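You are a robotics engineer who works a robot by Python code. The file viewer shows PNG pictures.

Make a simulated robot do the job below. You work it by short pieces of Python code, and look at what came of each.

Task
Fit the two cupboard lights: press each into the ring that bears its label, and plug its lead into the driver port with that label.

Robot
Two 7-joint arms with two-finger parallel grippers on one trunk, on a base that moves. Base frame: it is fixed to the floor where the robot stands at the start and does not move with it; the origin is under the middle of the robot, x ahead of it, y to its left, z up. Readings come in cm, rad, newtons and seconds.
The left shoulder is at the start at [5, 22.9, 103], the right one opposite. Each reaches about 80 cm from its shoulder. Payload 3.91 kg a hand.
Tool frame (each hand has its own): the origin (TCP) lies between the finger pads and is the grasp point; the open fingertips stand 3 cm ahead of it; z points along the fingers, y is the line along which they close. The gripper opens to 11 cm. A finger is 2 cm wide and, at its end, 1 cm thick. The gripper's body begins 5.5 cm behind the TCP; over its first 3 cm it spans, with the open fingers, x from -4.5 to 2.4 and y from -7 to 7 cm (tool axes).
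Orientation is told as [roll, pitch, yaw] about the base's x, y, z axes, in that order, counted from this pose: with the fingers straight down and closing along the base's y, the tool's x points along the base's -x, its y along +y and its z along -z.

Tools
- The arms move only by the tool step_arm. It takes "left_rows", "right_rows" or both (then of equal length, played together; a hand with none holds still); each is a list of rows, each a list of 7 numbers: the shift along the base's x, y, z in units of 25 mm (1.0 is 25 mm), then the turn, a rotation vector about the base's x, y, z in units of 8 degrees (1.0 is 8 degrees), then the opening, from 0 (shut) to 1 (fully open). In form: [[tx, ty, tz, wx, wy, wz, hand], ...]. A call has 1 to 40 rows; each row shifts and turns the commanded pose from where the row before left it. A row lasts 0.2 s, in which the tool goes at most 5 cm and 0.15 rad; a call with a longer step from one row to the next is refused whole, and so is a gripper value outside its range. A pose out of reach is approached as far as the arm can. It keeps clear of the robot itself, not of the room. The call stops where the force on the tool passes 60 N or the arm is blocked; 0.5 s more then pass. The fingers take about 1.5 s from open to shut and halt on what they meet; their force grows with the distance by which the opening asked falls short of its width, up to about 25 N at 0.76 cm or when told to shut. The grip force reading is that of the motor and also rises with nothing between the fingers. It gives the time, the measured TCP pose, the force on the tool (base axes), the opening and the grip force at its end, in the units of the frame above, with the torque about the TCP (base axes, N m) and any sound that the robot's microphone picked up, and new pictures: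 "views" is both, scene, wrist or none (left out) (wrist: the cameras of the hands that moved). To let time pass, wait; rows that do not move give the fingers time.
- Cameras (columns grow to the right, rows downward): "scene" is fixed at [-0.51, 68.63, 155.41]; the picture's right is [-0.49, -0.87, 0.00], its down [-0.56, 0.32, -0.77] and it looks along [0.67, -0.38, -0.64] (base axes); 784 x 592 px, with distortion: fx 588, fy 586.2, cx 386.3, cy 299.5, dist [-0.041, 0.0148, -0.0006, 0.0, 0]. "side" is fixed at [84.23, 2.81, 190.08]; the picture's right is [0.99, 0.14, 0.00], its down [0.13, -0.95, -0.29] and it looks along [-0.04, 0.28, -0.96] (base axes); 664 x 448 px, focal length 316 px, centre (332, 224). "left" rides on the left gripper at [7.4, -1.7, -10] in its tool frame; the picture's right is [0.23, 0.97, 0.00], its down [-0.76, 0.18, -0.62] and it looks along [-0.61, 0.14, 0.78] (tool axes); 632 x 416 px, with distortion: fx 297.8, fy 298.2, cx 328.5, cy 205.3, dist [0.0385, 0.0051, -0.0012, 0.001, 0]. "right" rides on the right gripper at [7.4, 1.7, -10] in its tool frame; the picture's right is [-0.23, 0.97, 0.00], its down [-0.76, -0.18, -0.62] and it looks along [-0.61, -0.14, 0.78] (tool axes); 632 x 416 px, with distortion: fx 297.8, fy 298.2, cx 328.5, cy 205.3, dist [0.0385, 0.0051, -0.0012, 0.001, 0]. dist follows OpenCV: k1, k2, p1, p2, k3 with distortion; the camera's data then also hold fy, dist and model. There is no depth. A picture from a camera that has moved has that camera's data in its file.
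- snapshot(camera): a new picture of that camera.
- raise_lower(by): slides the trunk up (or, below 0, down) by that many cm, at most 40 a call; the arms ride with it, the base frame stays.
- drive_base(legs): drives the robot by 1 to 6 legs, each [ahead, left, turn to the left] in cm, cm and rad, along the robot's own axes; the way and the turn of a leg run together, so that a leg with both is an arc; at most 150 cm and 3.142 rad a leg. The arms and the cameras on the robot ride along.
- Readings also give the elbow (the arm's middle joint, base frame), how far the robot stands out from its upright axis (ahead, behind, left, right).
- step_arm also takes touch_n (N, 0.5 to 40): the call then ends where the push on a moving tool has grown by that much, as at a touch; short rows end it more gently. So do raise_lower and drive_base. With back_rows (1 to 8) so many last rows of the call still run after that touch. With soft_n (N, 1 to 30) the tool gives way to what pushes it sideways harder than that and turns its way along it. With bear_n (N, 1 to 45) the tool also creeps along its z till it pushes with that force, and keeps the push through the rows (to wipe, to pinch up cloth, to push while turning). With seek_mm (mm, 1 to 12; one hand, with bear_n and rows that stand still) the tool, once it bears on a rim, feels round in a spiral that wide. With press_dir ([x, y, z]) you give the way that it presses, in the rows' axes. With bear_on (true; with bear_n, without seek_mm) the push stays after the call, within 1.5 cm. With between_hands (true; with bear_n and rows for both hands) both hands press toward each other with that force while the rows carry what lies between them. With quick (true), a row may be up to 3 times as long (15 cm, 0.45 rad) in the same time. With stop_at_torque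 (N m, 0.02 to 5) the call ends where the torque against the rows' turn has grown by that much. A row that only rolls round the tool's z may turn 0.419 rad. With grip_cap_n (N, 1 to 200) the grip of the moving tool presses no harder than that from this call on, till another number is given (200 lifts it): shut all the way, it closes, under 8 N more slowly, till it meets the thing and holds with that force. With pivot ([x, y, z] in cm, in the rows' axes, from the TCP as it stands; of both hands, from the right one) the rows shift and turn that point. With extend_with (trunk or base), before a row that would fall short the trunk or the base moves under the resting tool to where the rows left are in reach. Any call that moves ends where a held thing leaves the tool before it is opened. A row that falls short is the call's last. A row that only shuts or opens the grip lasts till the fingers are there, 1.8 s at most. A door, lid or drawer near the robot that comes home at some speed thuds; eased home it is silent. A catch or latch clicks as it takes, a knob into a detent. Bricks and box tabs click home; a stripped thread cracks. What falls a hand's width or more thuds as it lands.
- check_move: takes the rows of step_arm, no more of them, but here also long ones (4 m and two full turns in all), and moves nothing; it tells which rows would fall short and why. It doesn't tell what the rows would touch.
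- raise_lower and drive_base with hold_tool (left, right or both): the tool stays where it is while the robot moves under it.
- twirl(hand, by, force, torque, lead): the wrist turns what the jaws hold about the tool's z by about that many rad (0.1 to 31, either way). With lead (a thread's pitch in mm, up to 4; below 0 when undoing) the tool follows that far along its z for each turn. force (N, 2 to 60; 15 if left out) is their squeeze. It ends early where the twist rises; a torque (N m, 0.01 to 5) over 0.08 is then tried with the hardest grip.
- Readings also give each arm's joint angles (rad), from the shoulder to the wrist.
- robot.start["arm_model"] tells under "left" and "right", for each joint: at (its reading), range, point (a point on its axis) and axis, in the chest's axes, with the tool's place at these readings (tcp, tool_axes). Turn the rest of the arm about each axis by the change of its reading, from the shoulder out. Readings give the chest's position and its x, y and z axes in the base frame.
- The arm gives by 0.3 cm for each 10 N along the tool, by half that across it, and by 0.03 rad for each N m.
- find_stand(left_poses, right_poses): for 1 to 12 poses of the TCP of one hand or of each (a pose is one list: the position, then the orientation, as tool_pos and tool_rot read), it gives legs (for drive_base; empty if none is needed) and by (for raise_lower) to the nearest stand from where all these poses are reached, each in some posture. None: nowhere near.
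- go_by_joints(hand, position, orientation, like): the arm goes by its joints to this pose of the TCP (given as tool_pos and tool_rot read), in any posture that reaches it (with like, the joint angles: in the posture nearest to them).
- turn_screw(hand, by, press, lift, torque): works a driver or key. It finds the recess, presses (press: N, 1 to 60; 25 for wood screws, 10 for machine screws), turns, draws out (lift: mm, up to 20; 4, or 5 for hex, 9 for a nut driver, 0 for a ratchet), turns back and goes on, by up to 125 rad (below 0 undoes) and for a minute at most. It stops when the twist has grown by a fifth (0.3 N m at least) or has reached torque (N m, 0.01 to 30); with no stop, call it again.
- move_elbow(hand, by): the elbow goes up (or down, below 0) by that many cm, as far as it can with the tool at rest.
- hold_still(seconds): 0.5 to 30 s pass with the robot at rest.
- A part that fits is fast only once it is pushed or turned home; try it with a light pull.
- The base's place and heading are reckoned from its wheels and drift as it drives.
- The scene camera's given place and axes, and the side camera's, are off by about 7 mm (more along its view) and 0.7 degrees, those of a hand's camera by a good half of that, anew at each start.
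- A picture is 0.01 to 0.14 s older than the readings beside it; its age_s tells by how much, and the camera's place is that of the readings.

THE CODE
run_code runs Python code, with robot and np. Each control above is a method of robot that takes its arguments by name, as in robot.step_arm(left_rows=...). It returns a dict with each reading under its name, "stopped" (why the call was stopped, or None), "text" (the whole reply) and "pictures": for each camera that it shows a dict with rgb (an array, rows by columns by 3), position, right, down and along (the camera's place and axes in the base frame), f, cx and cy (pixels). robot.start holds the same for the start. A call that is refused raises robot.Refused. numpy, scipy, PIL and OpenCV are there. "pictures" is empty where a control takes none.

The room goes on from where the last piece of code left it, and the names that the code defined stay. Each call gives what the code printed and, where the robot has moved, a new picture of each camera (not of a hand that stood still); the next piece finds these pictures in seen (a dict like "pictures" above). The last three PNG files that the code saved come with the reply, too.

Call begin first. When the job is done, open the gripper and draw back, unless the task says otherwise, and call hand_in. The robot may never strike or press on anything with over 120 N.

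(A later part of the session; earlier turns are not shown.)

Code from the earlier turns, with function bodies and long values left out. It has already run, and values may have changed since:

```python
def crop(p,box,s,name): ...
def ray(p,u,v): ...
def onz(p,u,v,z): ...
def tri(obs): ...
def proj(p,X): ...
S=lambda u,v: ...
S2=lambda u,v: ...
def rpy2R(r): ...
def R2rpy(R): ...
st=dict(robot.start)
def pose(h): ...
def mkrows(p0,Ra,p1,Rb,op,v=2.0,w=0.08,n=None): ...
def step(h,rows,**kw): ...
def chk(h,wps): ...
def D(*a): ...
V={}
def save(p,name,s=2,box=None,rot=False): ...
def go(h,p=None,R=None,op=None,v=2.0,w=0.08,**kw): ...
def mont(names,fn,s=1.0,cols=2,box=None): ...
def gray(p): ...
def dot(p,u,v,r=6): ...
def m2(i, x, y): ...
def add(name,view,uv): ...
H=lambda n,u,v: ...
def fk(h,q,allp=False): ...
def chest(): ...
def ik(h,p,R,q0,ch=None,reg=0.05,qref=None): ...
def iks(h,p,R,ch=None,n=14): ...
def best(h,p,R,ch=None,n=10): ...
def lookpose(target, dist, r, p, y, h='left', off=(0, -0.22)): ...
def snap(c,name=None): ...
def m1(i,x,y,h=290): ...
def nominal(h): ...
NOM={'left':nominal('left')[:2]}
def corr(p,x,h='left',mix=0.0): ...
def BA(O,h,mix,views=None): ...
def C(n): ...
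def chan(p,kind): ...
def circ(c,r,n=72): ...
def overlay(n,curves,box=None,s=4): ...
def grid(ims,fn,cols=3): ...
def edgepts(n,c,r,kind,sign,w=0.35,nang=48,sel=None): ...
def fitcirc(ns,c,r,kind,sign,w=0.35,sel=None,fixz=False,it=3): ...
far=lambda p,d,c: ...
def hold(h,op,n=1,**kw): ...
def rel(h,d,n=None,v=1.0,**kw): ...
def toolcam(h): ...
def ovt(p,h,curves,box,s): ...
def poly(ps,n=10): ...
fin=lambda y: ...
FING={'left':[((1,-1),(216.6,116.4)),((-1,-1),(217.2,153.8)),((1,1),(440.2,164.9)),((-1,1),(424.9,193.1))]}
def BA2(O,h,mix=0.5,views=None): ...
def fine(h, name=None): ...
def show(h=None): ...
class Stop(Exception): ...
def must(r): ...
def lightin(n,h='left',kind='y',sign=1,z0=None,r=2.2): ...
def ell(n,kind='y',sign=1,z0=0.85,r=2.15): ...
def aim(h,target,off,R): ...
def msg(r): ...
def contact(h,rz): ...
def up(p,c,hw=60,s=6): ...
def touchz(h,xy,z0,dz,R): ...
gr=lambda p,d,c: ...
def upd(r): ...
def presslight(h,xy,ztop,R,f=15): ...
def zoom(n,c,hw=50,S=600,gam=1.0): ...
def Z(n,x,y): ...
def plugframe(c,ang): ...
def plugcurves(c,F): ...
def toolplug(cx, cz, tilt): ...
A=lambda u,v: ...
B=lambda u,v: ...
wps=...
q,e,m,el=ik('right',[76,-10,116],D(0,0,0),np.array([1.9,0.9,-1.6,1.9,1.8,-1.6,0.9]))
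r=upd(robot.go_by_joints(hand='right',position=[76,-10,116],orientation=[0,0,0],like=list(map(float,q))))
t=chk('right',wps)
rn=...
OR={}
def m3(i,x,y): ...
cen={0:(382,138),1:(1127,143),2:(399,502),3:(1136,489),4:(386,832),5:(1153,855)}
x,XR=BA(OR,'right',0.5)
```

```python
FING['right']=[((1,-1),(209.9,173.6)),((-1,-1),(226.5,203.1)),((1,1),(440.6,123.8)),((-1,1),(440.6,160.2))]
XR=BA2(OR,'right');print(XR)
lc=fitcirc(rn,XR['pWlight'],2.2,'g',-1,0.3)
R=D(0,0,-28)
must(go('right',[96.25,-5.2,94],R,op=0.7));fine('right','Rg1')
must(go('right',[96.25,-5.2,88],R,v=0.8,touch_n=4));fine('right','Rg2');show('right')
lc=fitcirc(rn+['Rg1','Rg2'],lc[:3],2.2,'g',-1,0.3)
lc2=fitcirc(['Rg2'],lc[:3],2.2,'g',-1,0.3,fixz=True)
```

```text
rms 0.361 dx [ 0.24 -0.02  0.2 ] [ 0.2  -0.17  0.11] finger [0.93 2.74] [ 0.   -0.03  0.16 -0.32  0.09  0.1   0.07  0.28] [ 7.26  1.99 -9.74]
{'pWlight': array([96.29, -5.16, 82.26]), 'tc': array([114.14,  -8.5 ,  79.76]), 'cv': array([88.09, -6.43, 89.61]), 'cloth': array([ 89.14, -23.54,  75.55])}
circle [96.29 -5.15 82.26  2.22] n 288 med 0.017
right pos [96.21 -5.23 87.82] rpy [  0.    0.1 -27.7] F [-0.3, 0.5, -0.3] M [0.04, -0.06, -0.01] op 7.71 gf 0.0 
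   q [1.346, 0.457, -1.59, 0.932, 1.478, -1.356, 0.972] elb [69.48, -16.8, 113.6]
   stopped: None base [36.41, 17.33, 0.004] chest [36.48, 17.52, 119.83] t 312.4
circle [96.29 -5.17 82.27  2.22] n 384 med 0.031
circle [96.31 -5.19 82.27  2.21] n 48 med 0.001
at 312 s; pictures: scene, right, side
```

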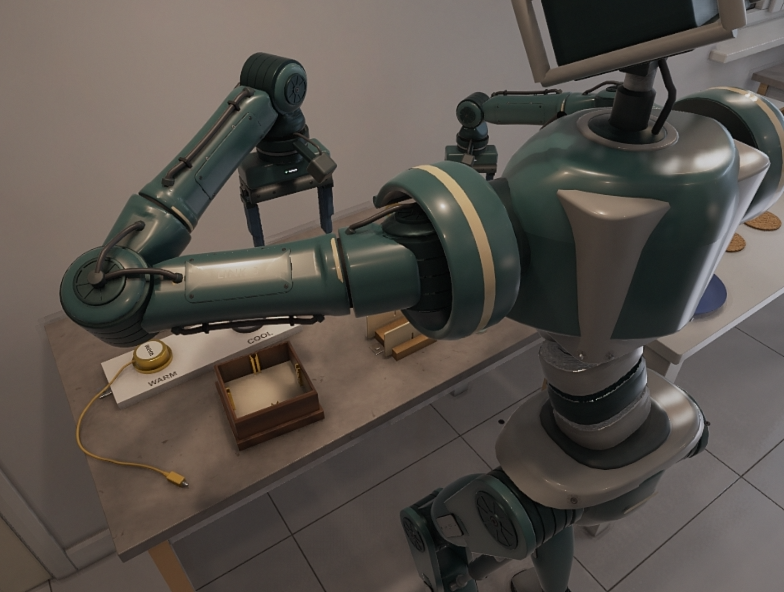

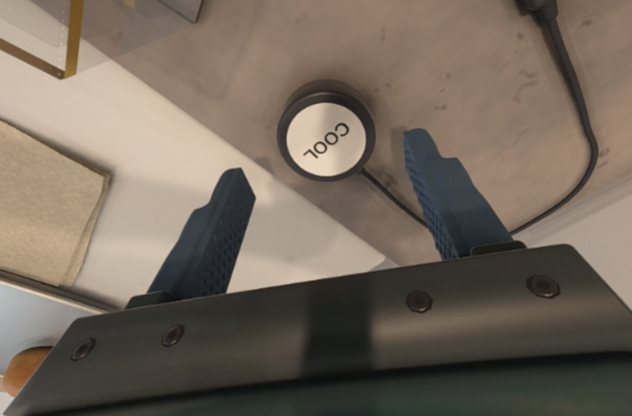

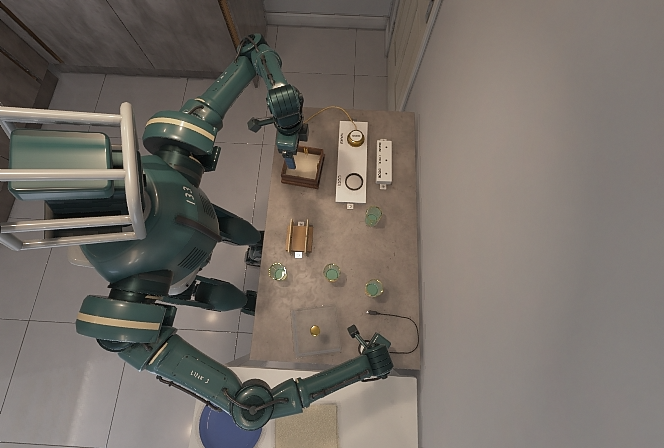

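```python
must(go('right',[96.3,-5.18,85.5],R,op=0.68,v=0.6,touch_n=4));fine('right')
must(go('right',[96.3,-5.18,83.3],R,v=0.35,touch_n=4));fine('right','Rg3');show('right')
hold('right',0,1);hold('right',0,2);fine('right','Rg4');show('right')
ellR=lambda n:ell(n,'g',-1,1.0,2.2)
print(lightin('Rg4','right','g',-1,z0=pose('right')[0][2]-82.27),ellR('Rg4'))
must(rel('right',[0,0,1],n=5));fine('right','Rg5');print(ellR('Rg5'))
upd(robot.hold_still(seconds=6));fine('right','Rg6');print(ellR('Rg6'));show('right')
```

```text
right pos [96.06 -5.19 83.34] rpy [  0.2   0.  -28.4] F [0.0, -0.3, -0.1] M [0.02, 0.01, 0.01] op 7.42 gf 0.1 
   q [1.265, 0.41, -1.585, 0.834, 1.454, -1.279, 0.937] elb [69.68, -15.76, 111.13]
   stopped: None base [36.41, 17.33, 0.004] chest [36.48, 17.52, 119.83] t 316.6
right pos [96.14 -5.21 83.34] rpy [ -0.    0.  -28.3] F [0.4, -0.4, -0.3] M [0.02, 0.01, 0.0] op 5.37 gf 24.8 
   q [1.265, 0.408, -1.585, 0.831, 1.452, -1.285, 0.937] elb [69.35, -15.59, 110.91]
   stopped: None base [36.41, 17.33, 0.004] chest [36.48, 17.52, 119.83] t 318.7
circle [96.27 -5.33 82.3   2.2 ] n 48 med 0.001
(array([-0.2 , -0.02,  1.07]), np.float64(2.20422306029542)) [322.76 186.43  81.84 100.01  92.06]
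[322.76 186.45  81.77 100.03  92.03]
[322.77 186.46  81.74 100.06  91.96]
right pos [96.24 -5.25 84.27] rpy [ -0.    0.  -28.3] F [-0.6, -0.5, 0.7] M [-0.03, 0.04, 0.02] op 5.37 gf 24.6 
   q [1.278, 0.419, -1.58, 0.853, 1.45, -1.3, 0.948] elb [69.25, -16.09, 111.53]
   stopped: None base [36.41, 17.33, 0.004] chest [36.49, 17.52, 119.83] t 327.0
at 327 s; pictures: scene, right, side
```

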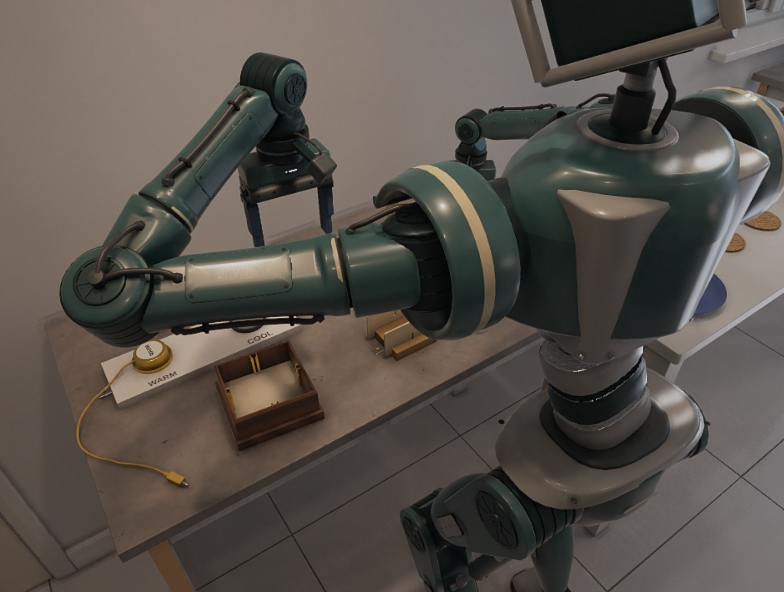

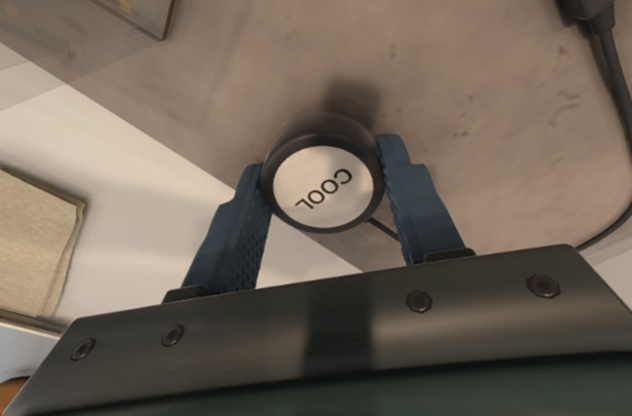

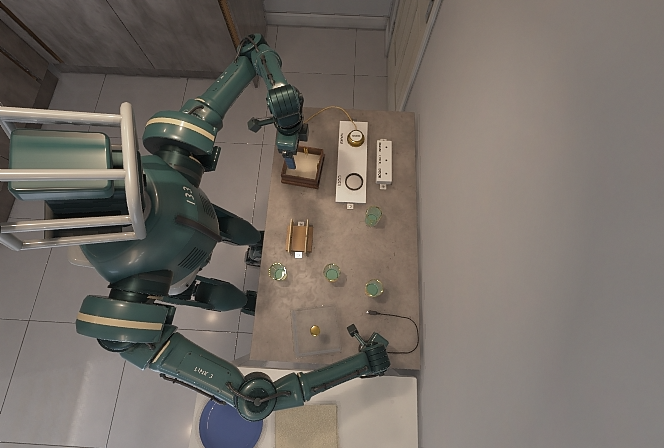

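```python
R=D(0,0,-20)
print(chk('right',[([96,-3,92],D(0,0,-28)),([95,1,104],R),([94,4,114],R),([93,4,121],R)]))
must(go('right',[96,-3,92],D(0,0,-28),v=1));fine('right','Ra');print(ellR('Ra'))
must(go('right',[95,1,104],R,v=1));fine('right','Rb');print(ellR('Rb'))
must(go('right',[94,4,112],R,v=1));fine('right','Rc');print(ellR('Rc'));show('right')
crop(snap('scene'),(340,60,560,300),4,'a.png');crop(snap('side'),(300,230,460,400),5,'b.png')
```

```text
every row is in reach
[322.78 186.48  81.76 100.    92.1 ]
[322.78 186.47  81.74 100.03  92.02]
[322.8  186.44  81.8  100.03  91.97]
right pos [ 93.98   3.92 112.06] rpy [  0.1   0.2 -20.1] F [-1.0, -0.3, -0.2] M [-0.04, 0.02, -0.01] op 5.37 gf 25.1 
   q [1.73, 0.358, -1.478, 1.075, 1.637, -1.772, 1.084] elb [70.89, -14.22, 124.86]
   stopped: None base [36.41, 17.33, 0.004] chest [36.49, 17.67, 119.94] t 336.2
at 336 s; pictures: scene, right, side, a.png, b.png
```

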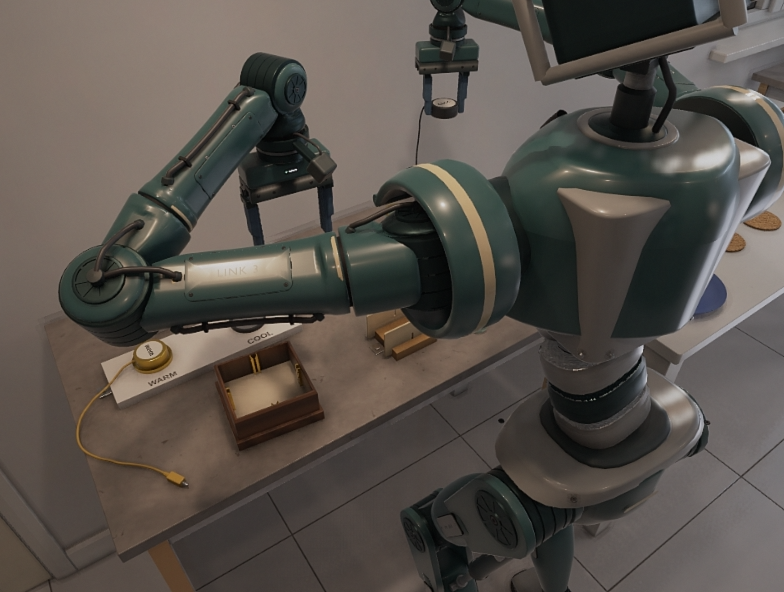

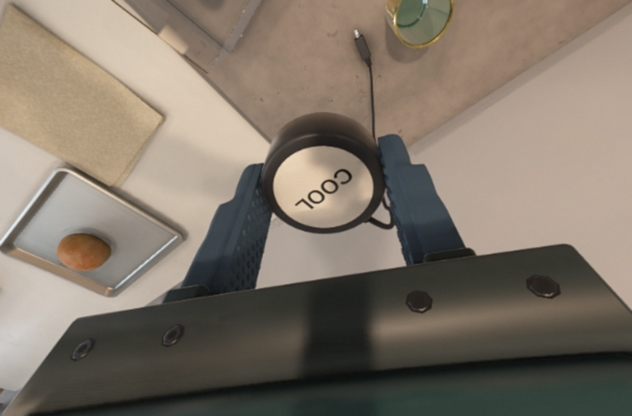

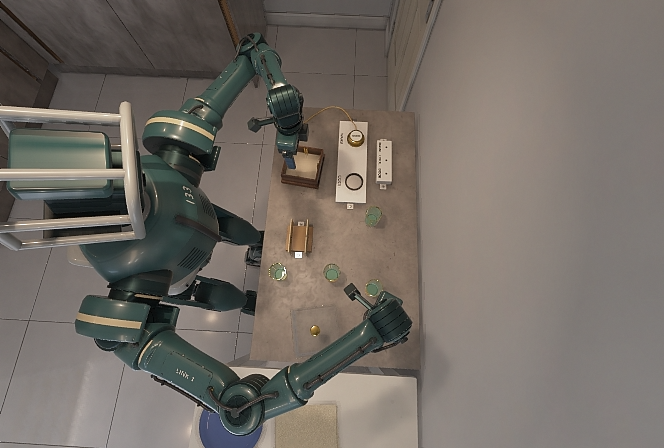

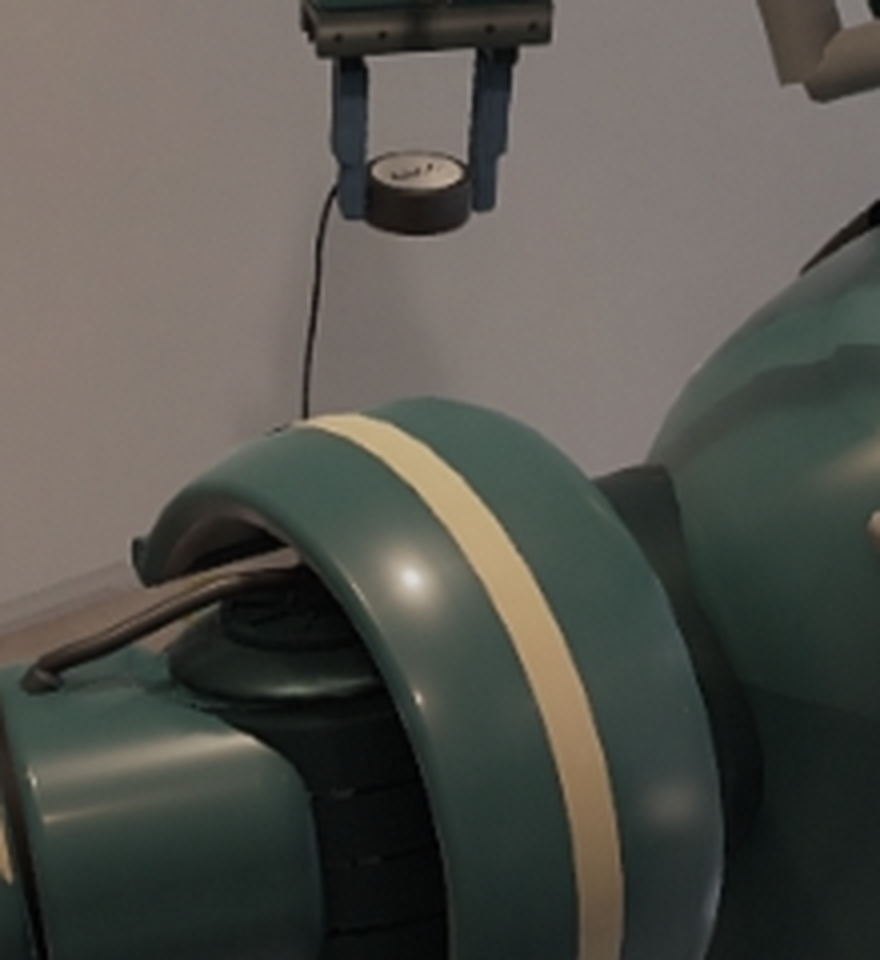

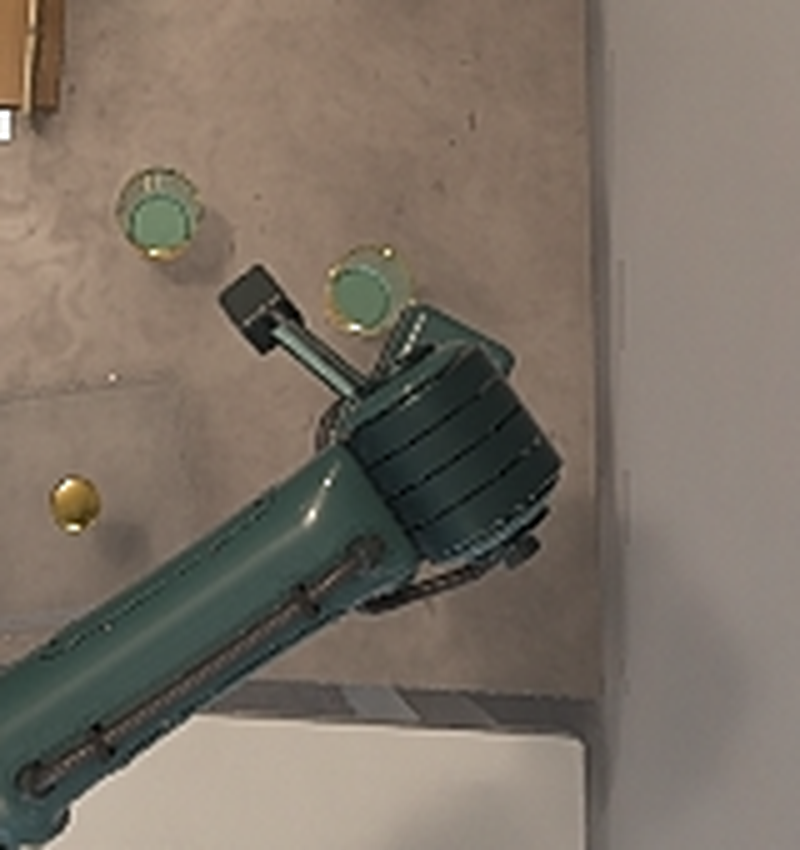

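```python
must(go('right',[93,1.5,116],R,v=0.6));fine('right','Ra')
must(go('right',[92,0.5,122],R,v=0.6));fine('right','Rb');show('right')
r=upd(robot.raise_lower(by=7));msg(r);fine('right','Rc');show()
must(go('right',[91,0.5,131.5],R,v=0.6));upd(robot.hold_still(seconds=3));fine('right','Rd');print(ellR('Rd'));show('right')
mont(['Ra','Rb','Rc','Rd'],'a.png',2,2,(200,0,500,250))
```

```text
right pos [ 91.91   0.48 121.89] rpy [ -0.   -0.2 -20. ] F [0.2, 0.1, -0.8] M [0.01, 0.03, -0.03] op 5.37 gf 25.1 
   q [1.958, 0.407, -1.55, 1.042, 1.794, -1.895, 1.028] elb [68.65, -15.63, 130.5]
   stopped: None base [36.41, 17.33, 0.004] chest [36.44, 17.51, 119.73] t 341.8
[]
left pos [ 66.72  46.35 118.99] rpy [ 0.3 -0.4  0.2] F [-0.2, 0.1, -0.4] M [-0.06, 0.04, -0.02] op 8.83 gf 0.0 
   q [1.325, 1.26, -0.846, 2.321, 1.855, -1.976, 1.093] elb [52.36, 69.69, 125.72]
right pos [ 91.93   0.63 128.91] rpy [ -0.   -0.3 -20. ] F [-0.5, 0.7, -1.0] M [0.0, -0.02, 0.02] op 5.37 gf 25.2 
   q [1.958, 0.408, -1.562, 1.051, 1.803, -1.885, 1.031] elb [68.59, -15.75, 138.22]
   stopped: None base [36.41, 17.33, 0.004] chest [36.49, 17.64, 127.14] t 343.9
[322.82 186.48  81.63 100.05  92.  ]
right pos [ 90.91   0.48 131.44] rpy [ -0.6  -0.1 -20. ] F [-0.7, -0.7, -0.2] M [-0.02, 0.01, 0.01] op 5.37 gf 24.8 
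   q [2.054, 0.398, -1.649, 1.03, 1.897, -1.897, 1.018] elb [67.49, -15.34, 140.27]
   stopped: None base [36.41, 17.33, 0.004] chest [36.46, 17.57, 126.78] t 348.9
at 349 s; pictures: scene, right, left, side, a.png
```

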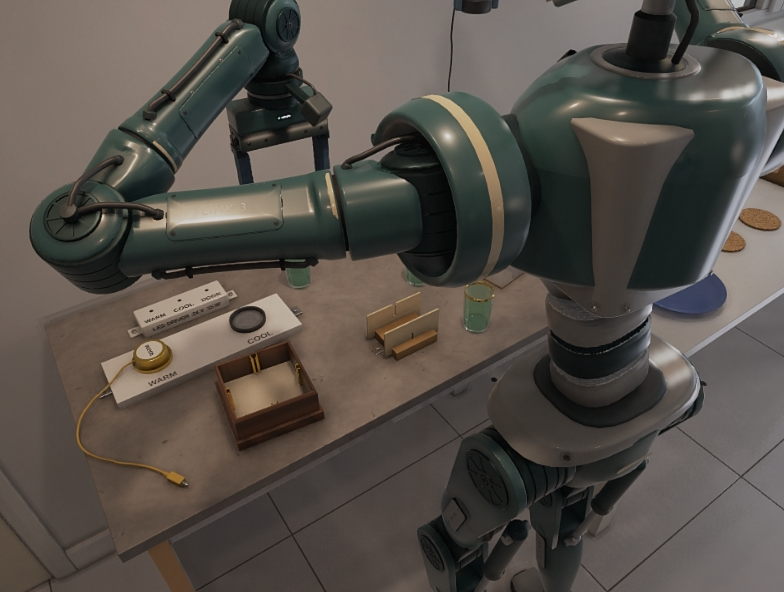

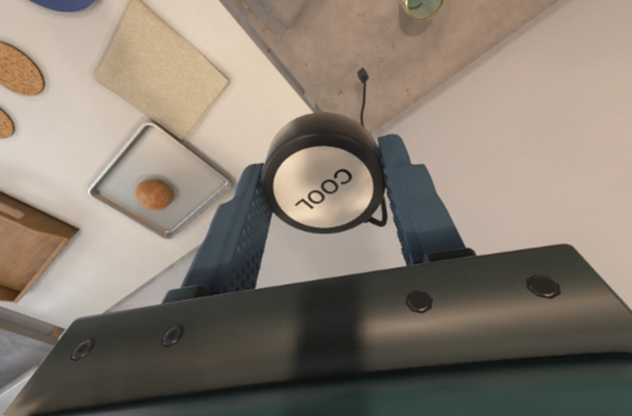

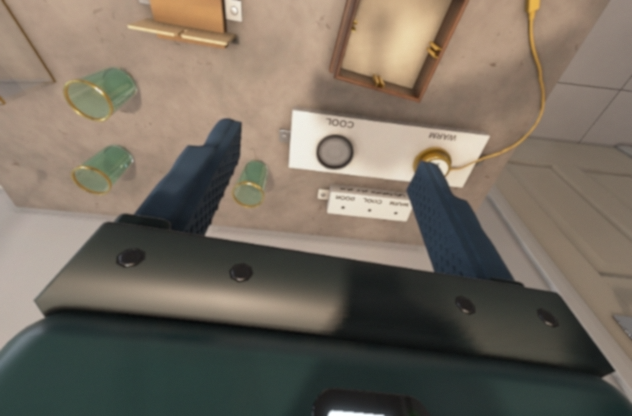

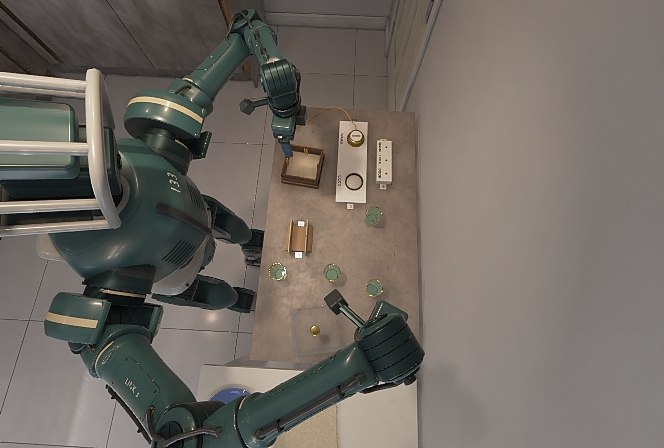

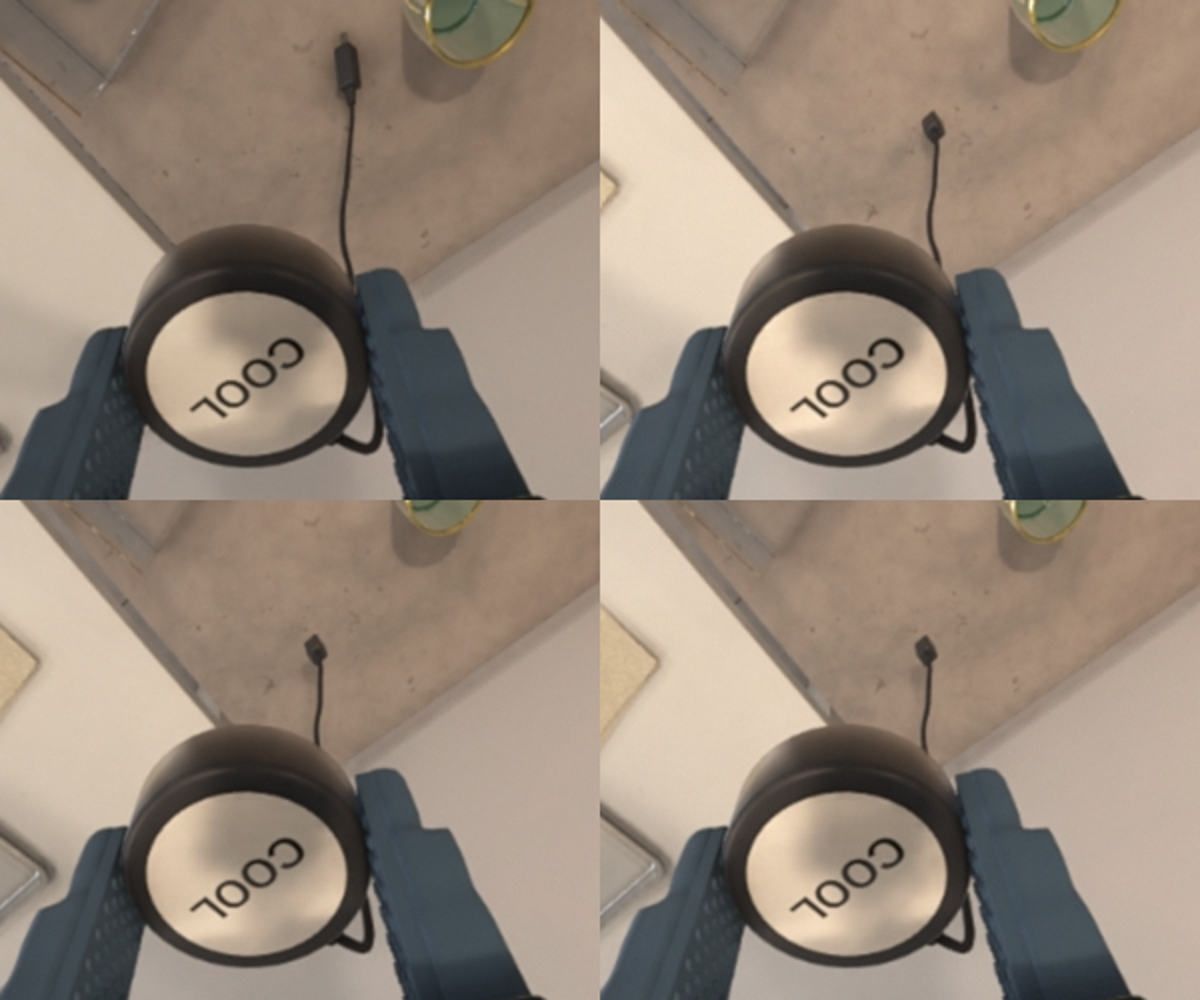

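```python
t=chk('left',[([68,46,112],D(0,-45,-50))]);print(t)
if 'every row' in t:
    go('left',[68,46,112],D(0,-45,-50));p=fine('left','Lo1');q_=fine('right','Ro1');show('left')
    save(p,'a.png',2.5,(100,0,560,280))
```

```text
every row is in reach
left pos [ 67.96  45.99 112.01] rpy [  0.2 -44.9 -50.2] F [0.1, 0.1, 1.0] M [-0.04, -0.03, 0.01] op 8.83 gf 0.1 
   q [1.119, 1.932, -1.276, 2.471, 1.932, -0.641, -0.524] elb [33.45, 70.37, 131.33]
   stopped: None base [36.41, 17.33, 0.004] chest [36.46, 17.57, 126.78] t 353.3
at 353 s; pictures: scene, left, side, a.png
```

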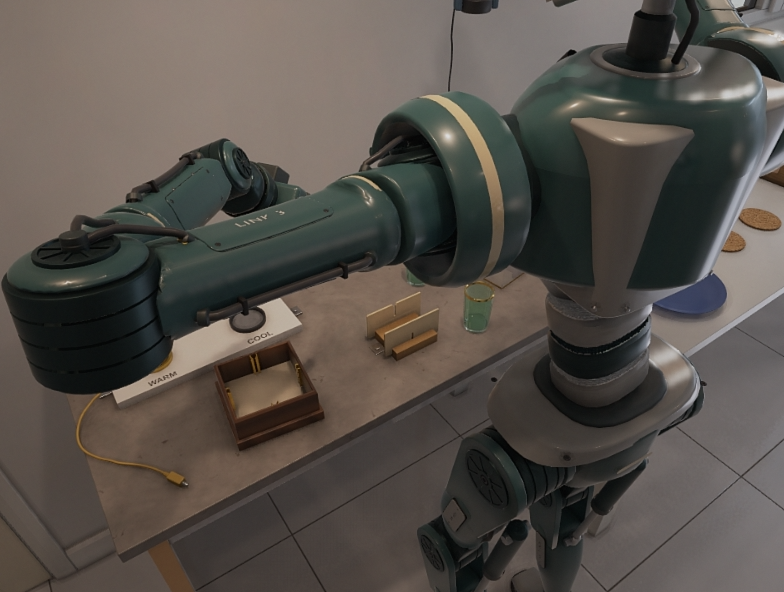

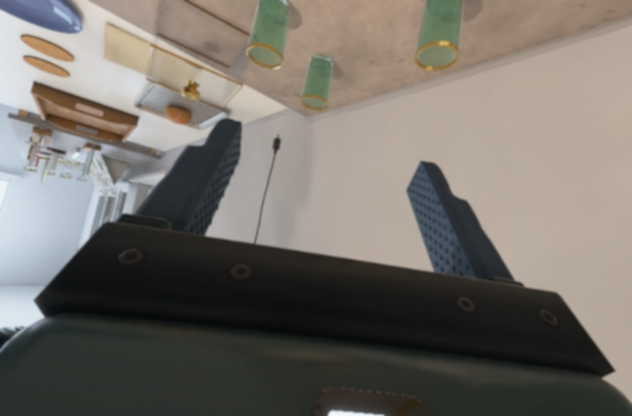

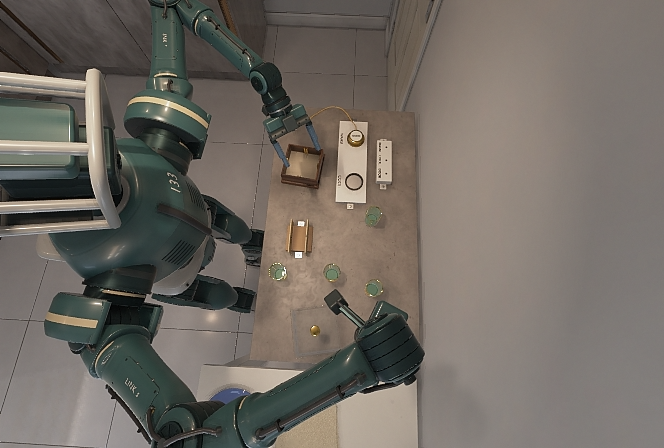

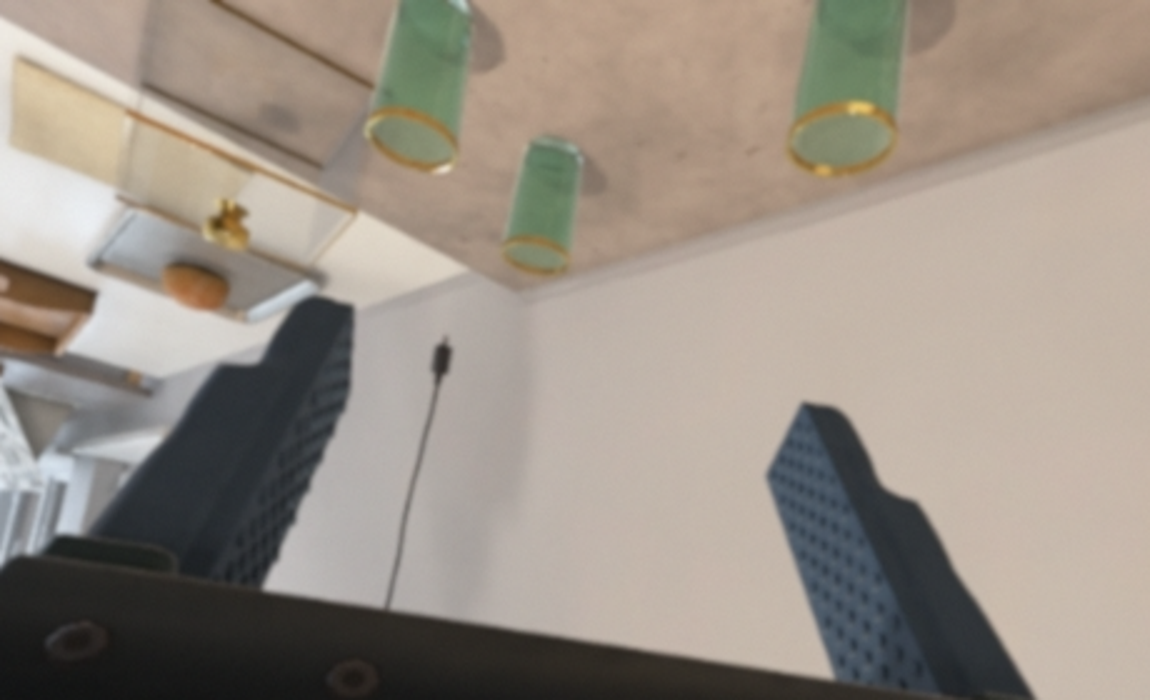

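```python
xp,e=tri([(C('Lo1'),276.5,143),(C('Ro1'),362.5,74)]);print(xp,e);t,R=pose('right');PHANG=R.T@(xp-t);print(PHANG)
assert xp[2]>95
go('left',[60,62,112],D(0,-10,-20));show('left')
R=D(0,0,60)
t=chk('right',[([88,3,131.5],D(0,0,10)),([84,10,131.5],R)]);print(t)
if 'every row' in t:
    must(go('right',[88,3,131.5],D(0,0,10),v=0.6,w=0.04));must(go('right',[84,10,131.5],R,v=0.6,w=0.04));fine('right','Ra');print(ellR('Ra'));show('right')
    r=upd(robot.drive_base(legs=[[-2.4,30.5,0]]));msg(r);upd(robot.hold_still(seconds=2));fine('right','Rb');print(ellR('Rb'));show()
```

```text
[97.57  1.8  94.67] [0.09, 0.09]
[-5.72  3.88 36.74]
Traceback (most recent call last):
  File "code50", line 3, in <module>
    assert xp[2]>95
           ^^^^^^^^
AssertionError
at 353 s; pictures: none, as the robot has not moved
```

```python
go('left',[60,62,112],D(0,-10,-20));show('left')
R=D(0,0,60)
wp=[([90,1.5,134.5],D(0,0,-20)),([88,5,134.5],D(0,0,10)),([85,12,134.5],R)]
t=chk('right',wp);print(t)
if 'every row' in t:
    for p_,R_ in wp: must(go('right',p_,R_,v=0.6,w=0.04))
    fine('right','Ra');print(ellR('Ra'));show('right')
    assert pose('right')[0][2]>134
    r=upd(robot.drive_base(legs=[[-2.4,30.5,0]]));msg(r);upd(robot.hold_still(seconds=2));fine('right','Rb');print(ellR('Rb'));show()
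```

```text
left pos [ 60.06  61.99 112.16] rpy [ -0.3 -10.1 -19.7] F [-0.9, -0.3, -0.2] M [-0.02, 0.03, -0.01] op 8.83 gf 0.0 
   q [0.962, 2.218, -1.07, 2.33, 1.868, -1.154, -0.19] elb [27.72, 66.37, 137.66]
   stopped: None base [36.41, 17.33, 0.004] chest [36.56, 17.6, 126.99] t 355.8
every row is in reach
[322.8  186.48  81.63 100.06  91.87]
right pos [ 84.99  12.09 134.5 ] rpy [ 0.1 -0.2 59.9] F [0.6, 0.5, -1.4] M [0.0, 0.01, 0.02] op 5.4 gf 24.4 
   q [2.152, 0.223, -1.632, 1.122, 2.065, -1.868, -0.086] elb [67.21, -10.0, 144.0]
   stopped: None base [36.41, 17.33, 0.004] chest [36.43, 17.62, 127.06] t 365.7
[]
[322.79 186.5   81.58 100.02  91.84]
left pos [ 57.4   92.77 112.31] rpy [ -0.3 -10.1 -19.7] F [-1.0, -0.6, 0.2] M [0.02, -0.03, -0.01] op 8.83 gf 0.1 
   q [0.962, 2.218, -1.07, 2.332, 1.866, -1.152, -0.19] elb [24.93, 97.09, 137.78]
right pos [ 82.35  42.96 134.49] rpy [-0.  -0.2 59.9] F [-0.4, -0.3, -0.7] M [0.04, -0.02, 0.0] op 5.4 gf 25.0 
   q [2.152, 0.223, -1.632, 1.126, 2.065, -1.868, -0.084] elb [64.36, 20.6, 143.73]
   stopped: None base [33.89, 48.35, 0.006] chest [33.85, 48.35, 127.02] t 372.4
at 372 s; pictures: scene, right, left, side
```

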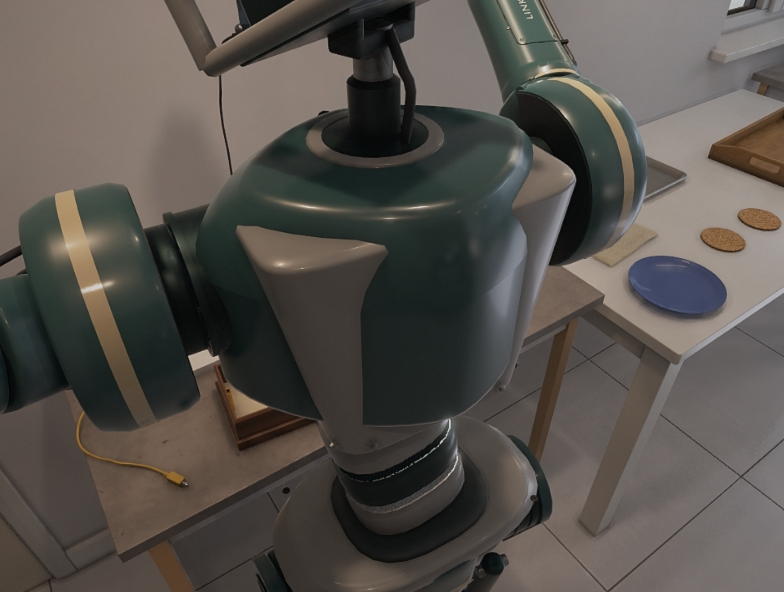

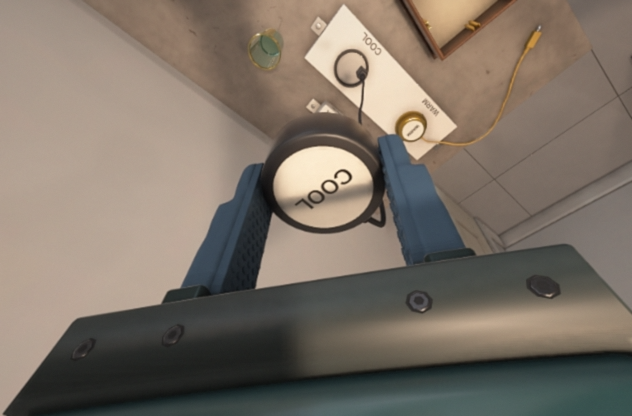

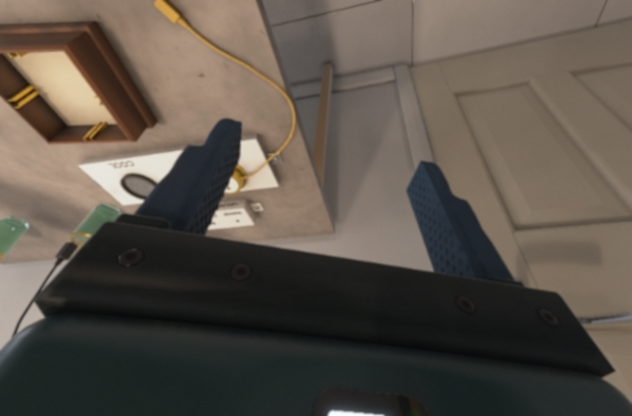

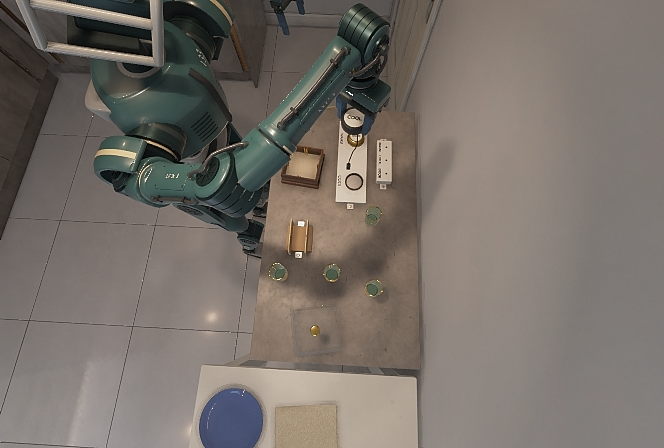

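```python
print('WARM seen by right',onz(C('Rb'),412,130,84.3),'ring',onz(C('Rb'),351,68,82.6))
go('left',[58,90,104],D(-30,-10,-25));fine('left','Lo2');show('left')
R=D(0,0,60)
wp=[([74,54,133],R),([63,60,128],R),([63,60,120.5],R),([66,59,115],R),([74,56,104],R),([82,52.5,94],R),([84.7,51.7,86],R)]
t=chk('right',wp);print(t)
```

```text
WARM seen by right [82.83 69.63 84.3 ] ring [84.43 51.77 82.6 ]
left pos [ 58.06  89.88 103.85] rpy [-29.9 -10.1 -25. ] F [0.6, -0.5, 0.5] M [-0.01, -0.02, 0.02] op 8.83 gf 0.0 
   q [0.92, 1.915, -1.332, 2.021, 2.187, -1.213, -0.592] elb [32.0, 101.15, 132.54]
   stopped: None base [33.89, 48.35, 0.006] chest [33.85, 48.35, 127.02] t 374.7
every row is in reach
at 375 s; pictures: scene, left, side
```

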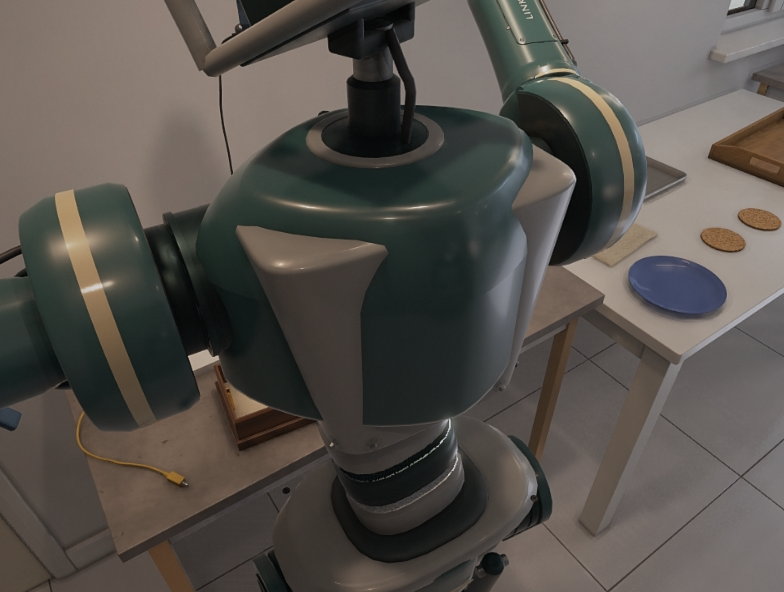

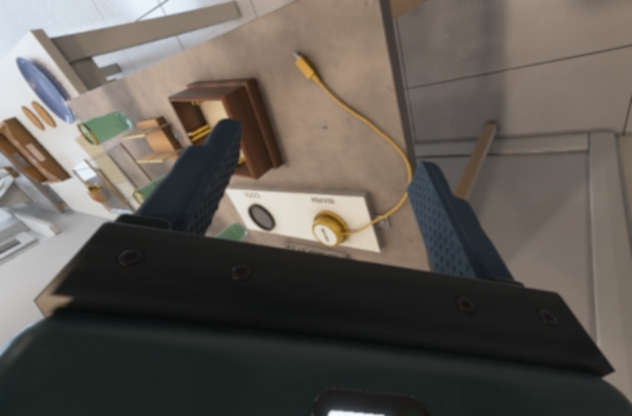

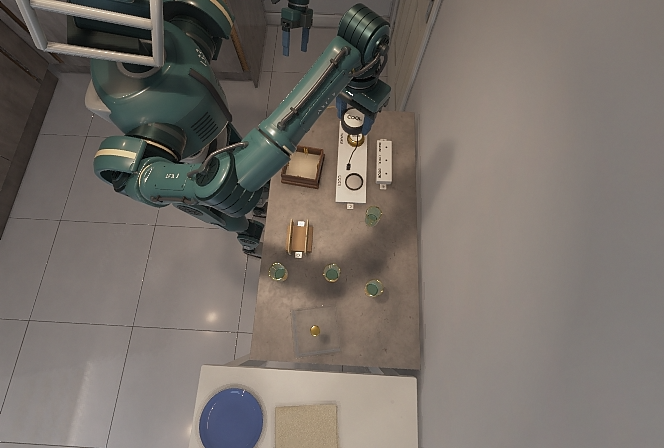

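```python
must(go('right',[74,54,133],R,v=0.8));must(go('right',[63.5,60.5,128],R,v=0.8));must(go('right',[63.5,60.5,121],R,v=0.6))
upd(robot.hold_still(seconds=2));fine('right','Ra');fine('left','La');show('right');print(ellR('Ra'))
mont(['Ra','La'],'a.png',2,2,(150,0,550,260))
```

```text
right pos [ 63.61  60.55 120.99] rpy [-0.1  0.2 60.3] F [-0.1, -0.9, -0.7] M [0.0, -0.03, 0.01] op 5.4 gf 24.9 
   q [2.117, -0.105, -1.628, 1.621, 2.115, -1.445, 0.625] elb [65.01, 30.44, 142.81]
   stopped: None base [33.89, 48.35, 0.006] chest [33.85, 48.36, 127.07] t 388.3
[322.85 186.53  81.42  99.99  91.78]
at 388 s; pictures: scene, right, side, a.png
```

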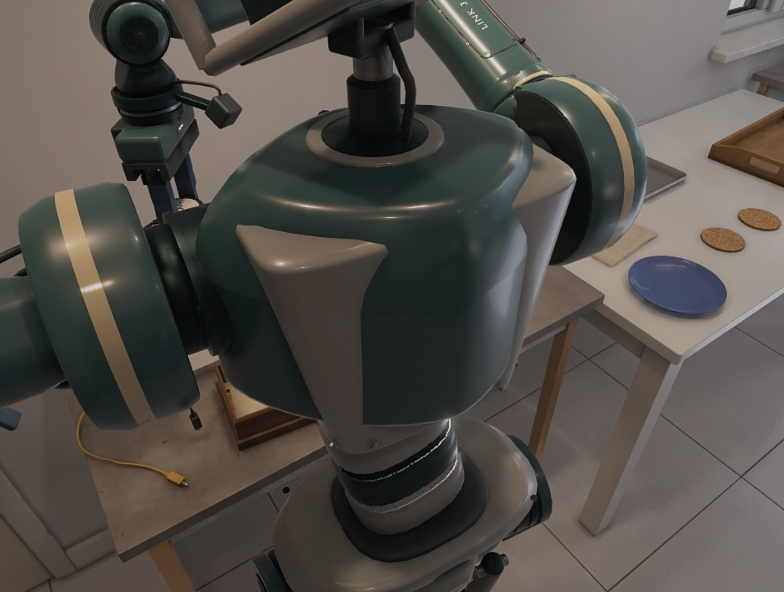

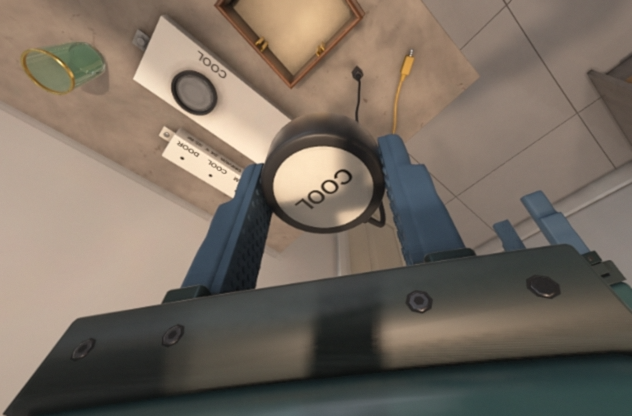

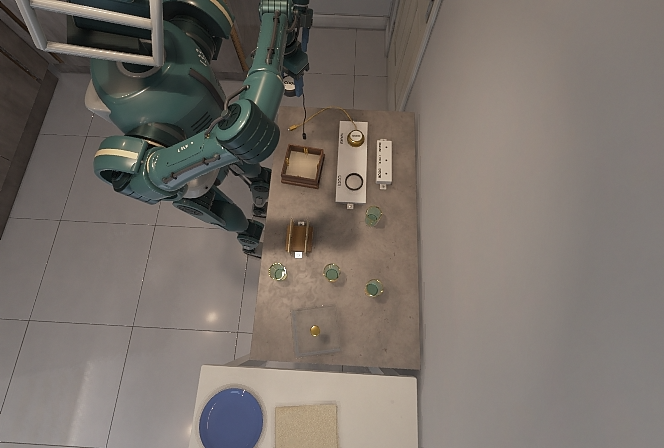

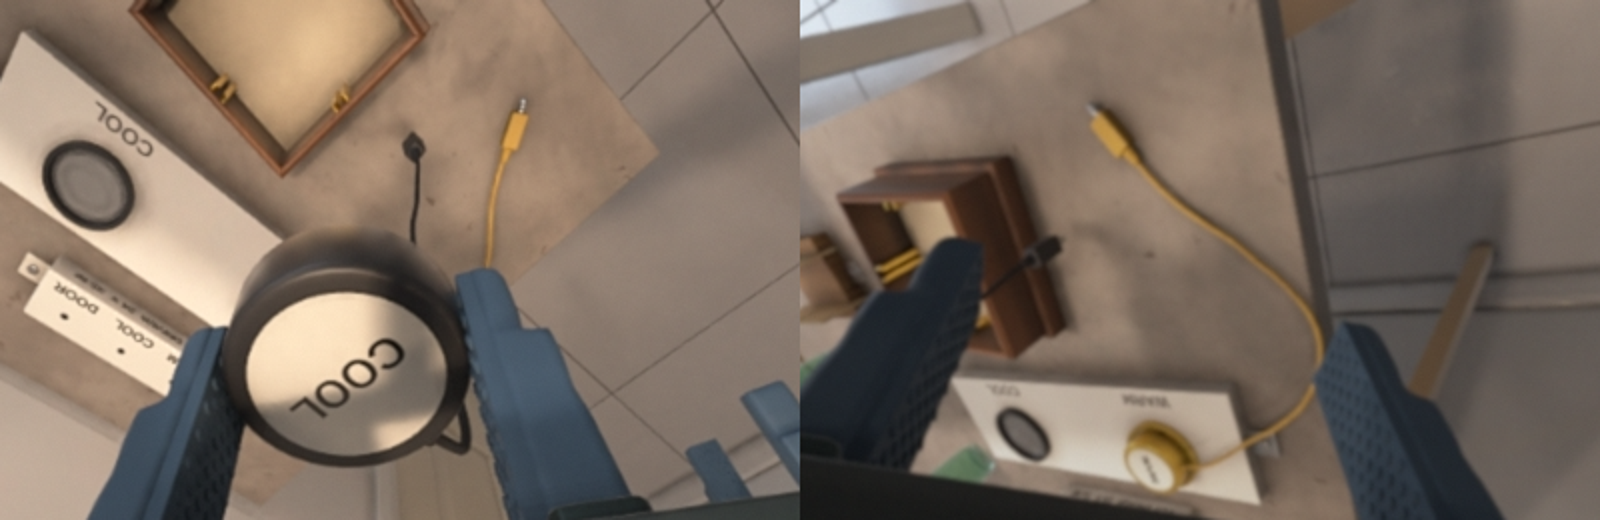

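```python
must(go('right',[62,61.5,120],R,v=0.5));must(go('right',[62,61.5,118.7],R,v=0.4))
must(go('right',[67,61,117.3],R,v=0.5));fine('left','La');fine('right','Ra')
must(go('right',[73,60,111],R,v=0.6));fine('left','Lb');fine('right','Rb')
mont(['Ra','La','Rb','Lb'],'a.png',2,2,(150,0,550,260));show('right')
```

```text
right pos [ 73.07  59.96 110.95] rpy [ 0.1 -0.1 59.7] F [-0.1, 0.4, -0.6] M [0.01, -0.01, 0.01] op 5.4 gf 25.4 
   q [1.906, -0.117, -1.843, 1.433, 1.955, -1.323, 0.415] elb [68.03, 30.96, 136.66]
   stopped: None base [33.89, 48.35, 0.006] chest [33.88, 48.36, 127.09] t 399.0
at 399 s; pictures: scene, right, side, a.png
```

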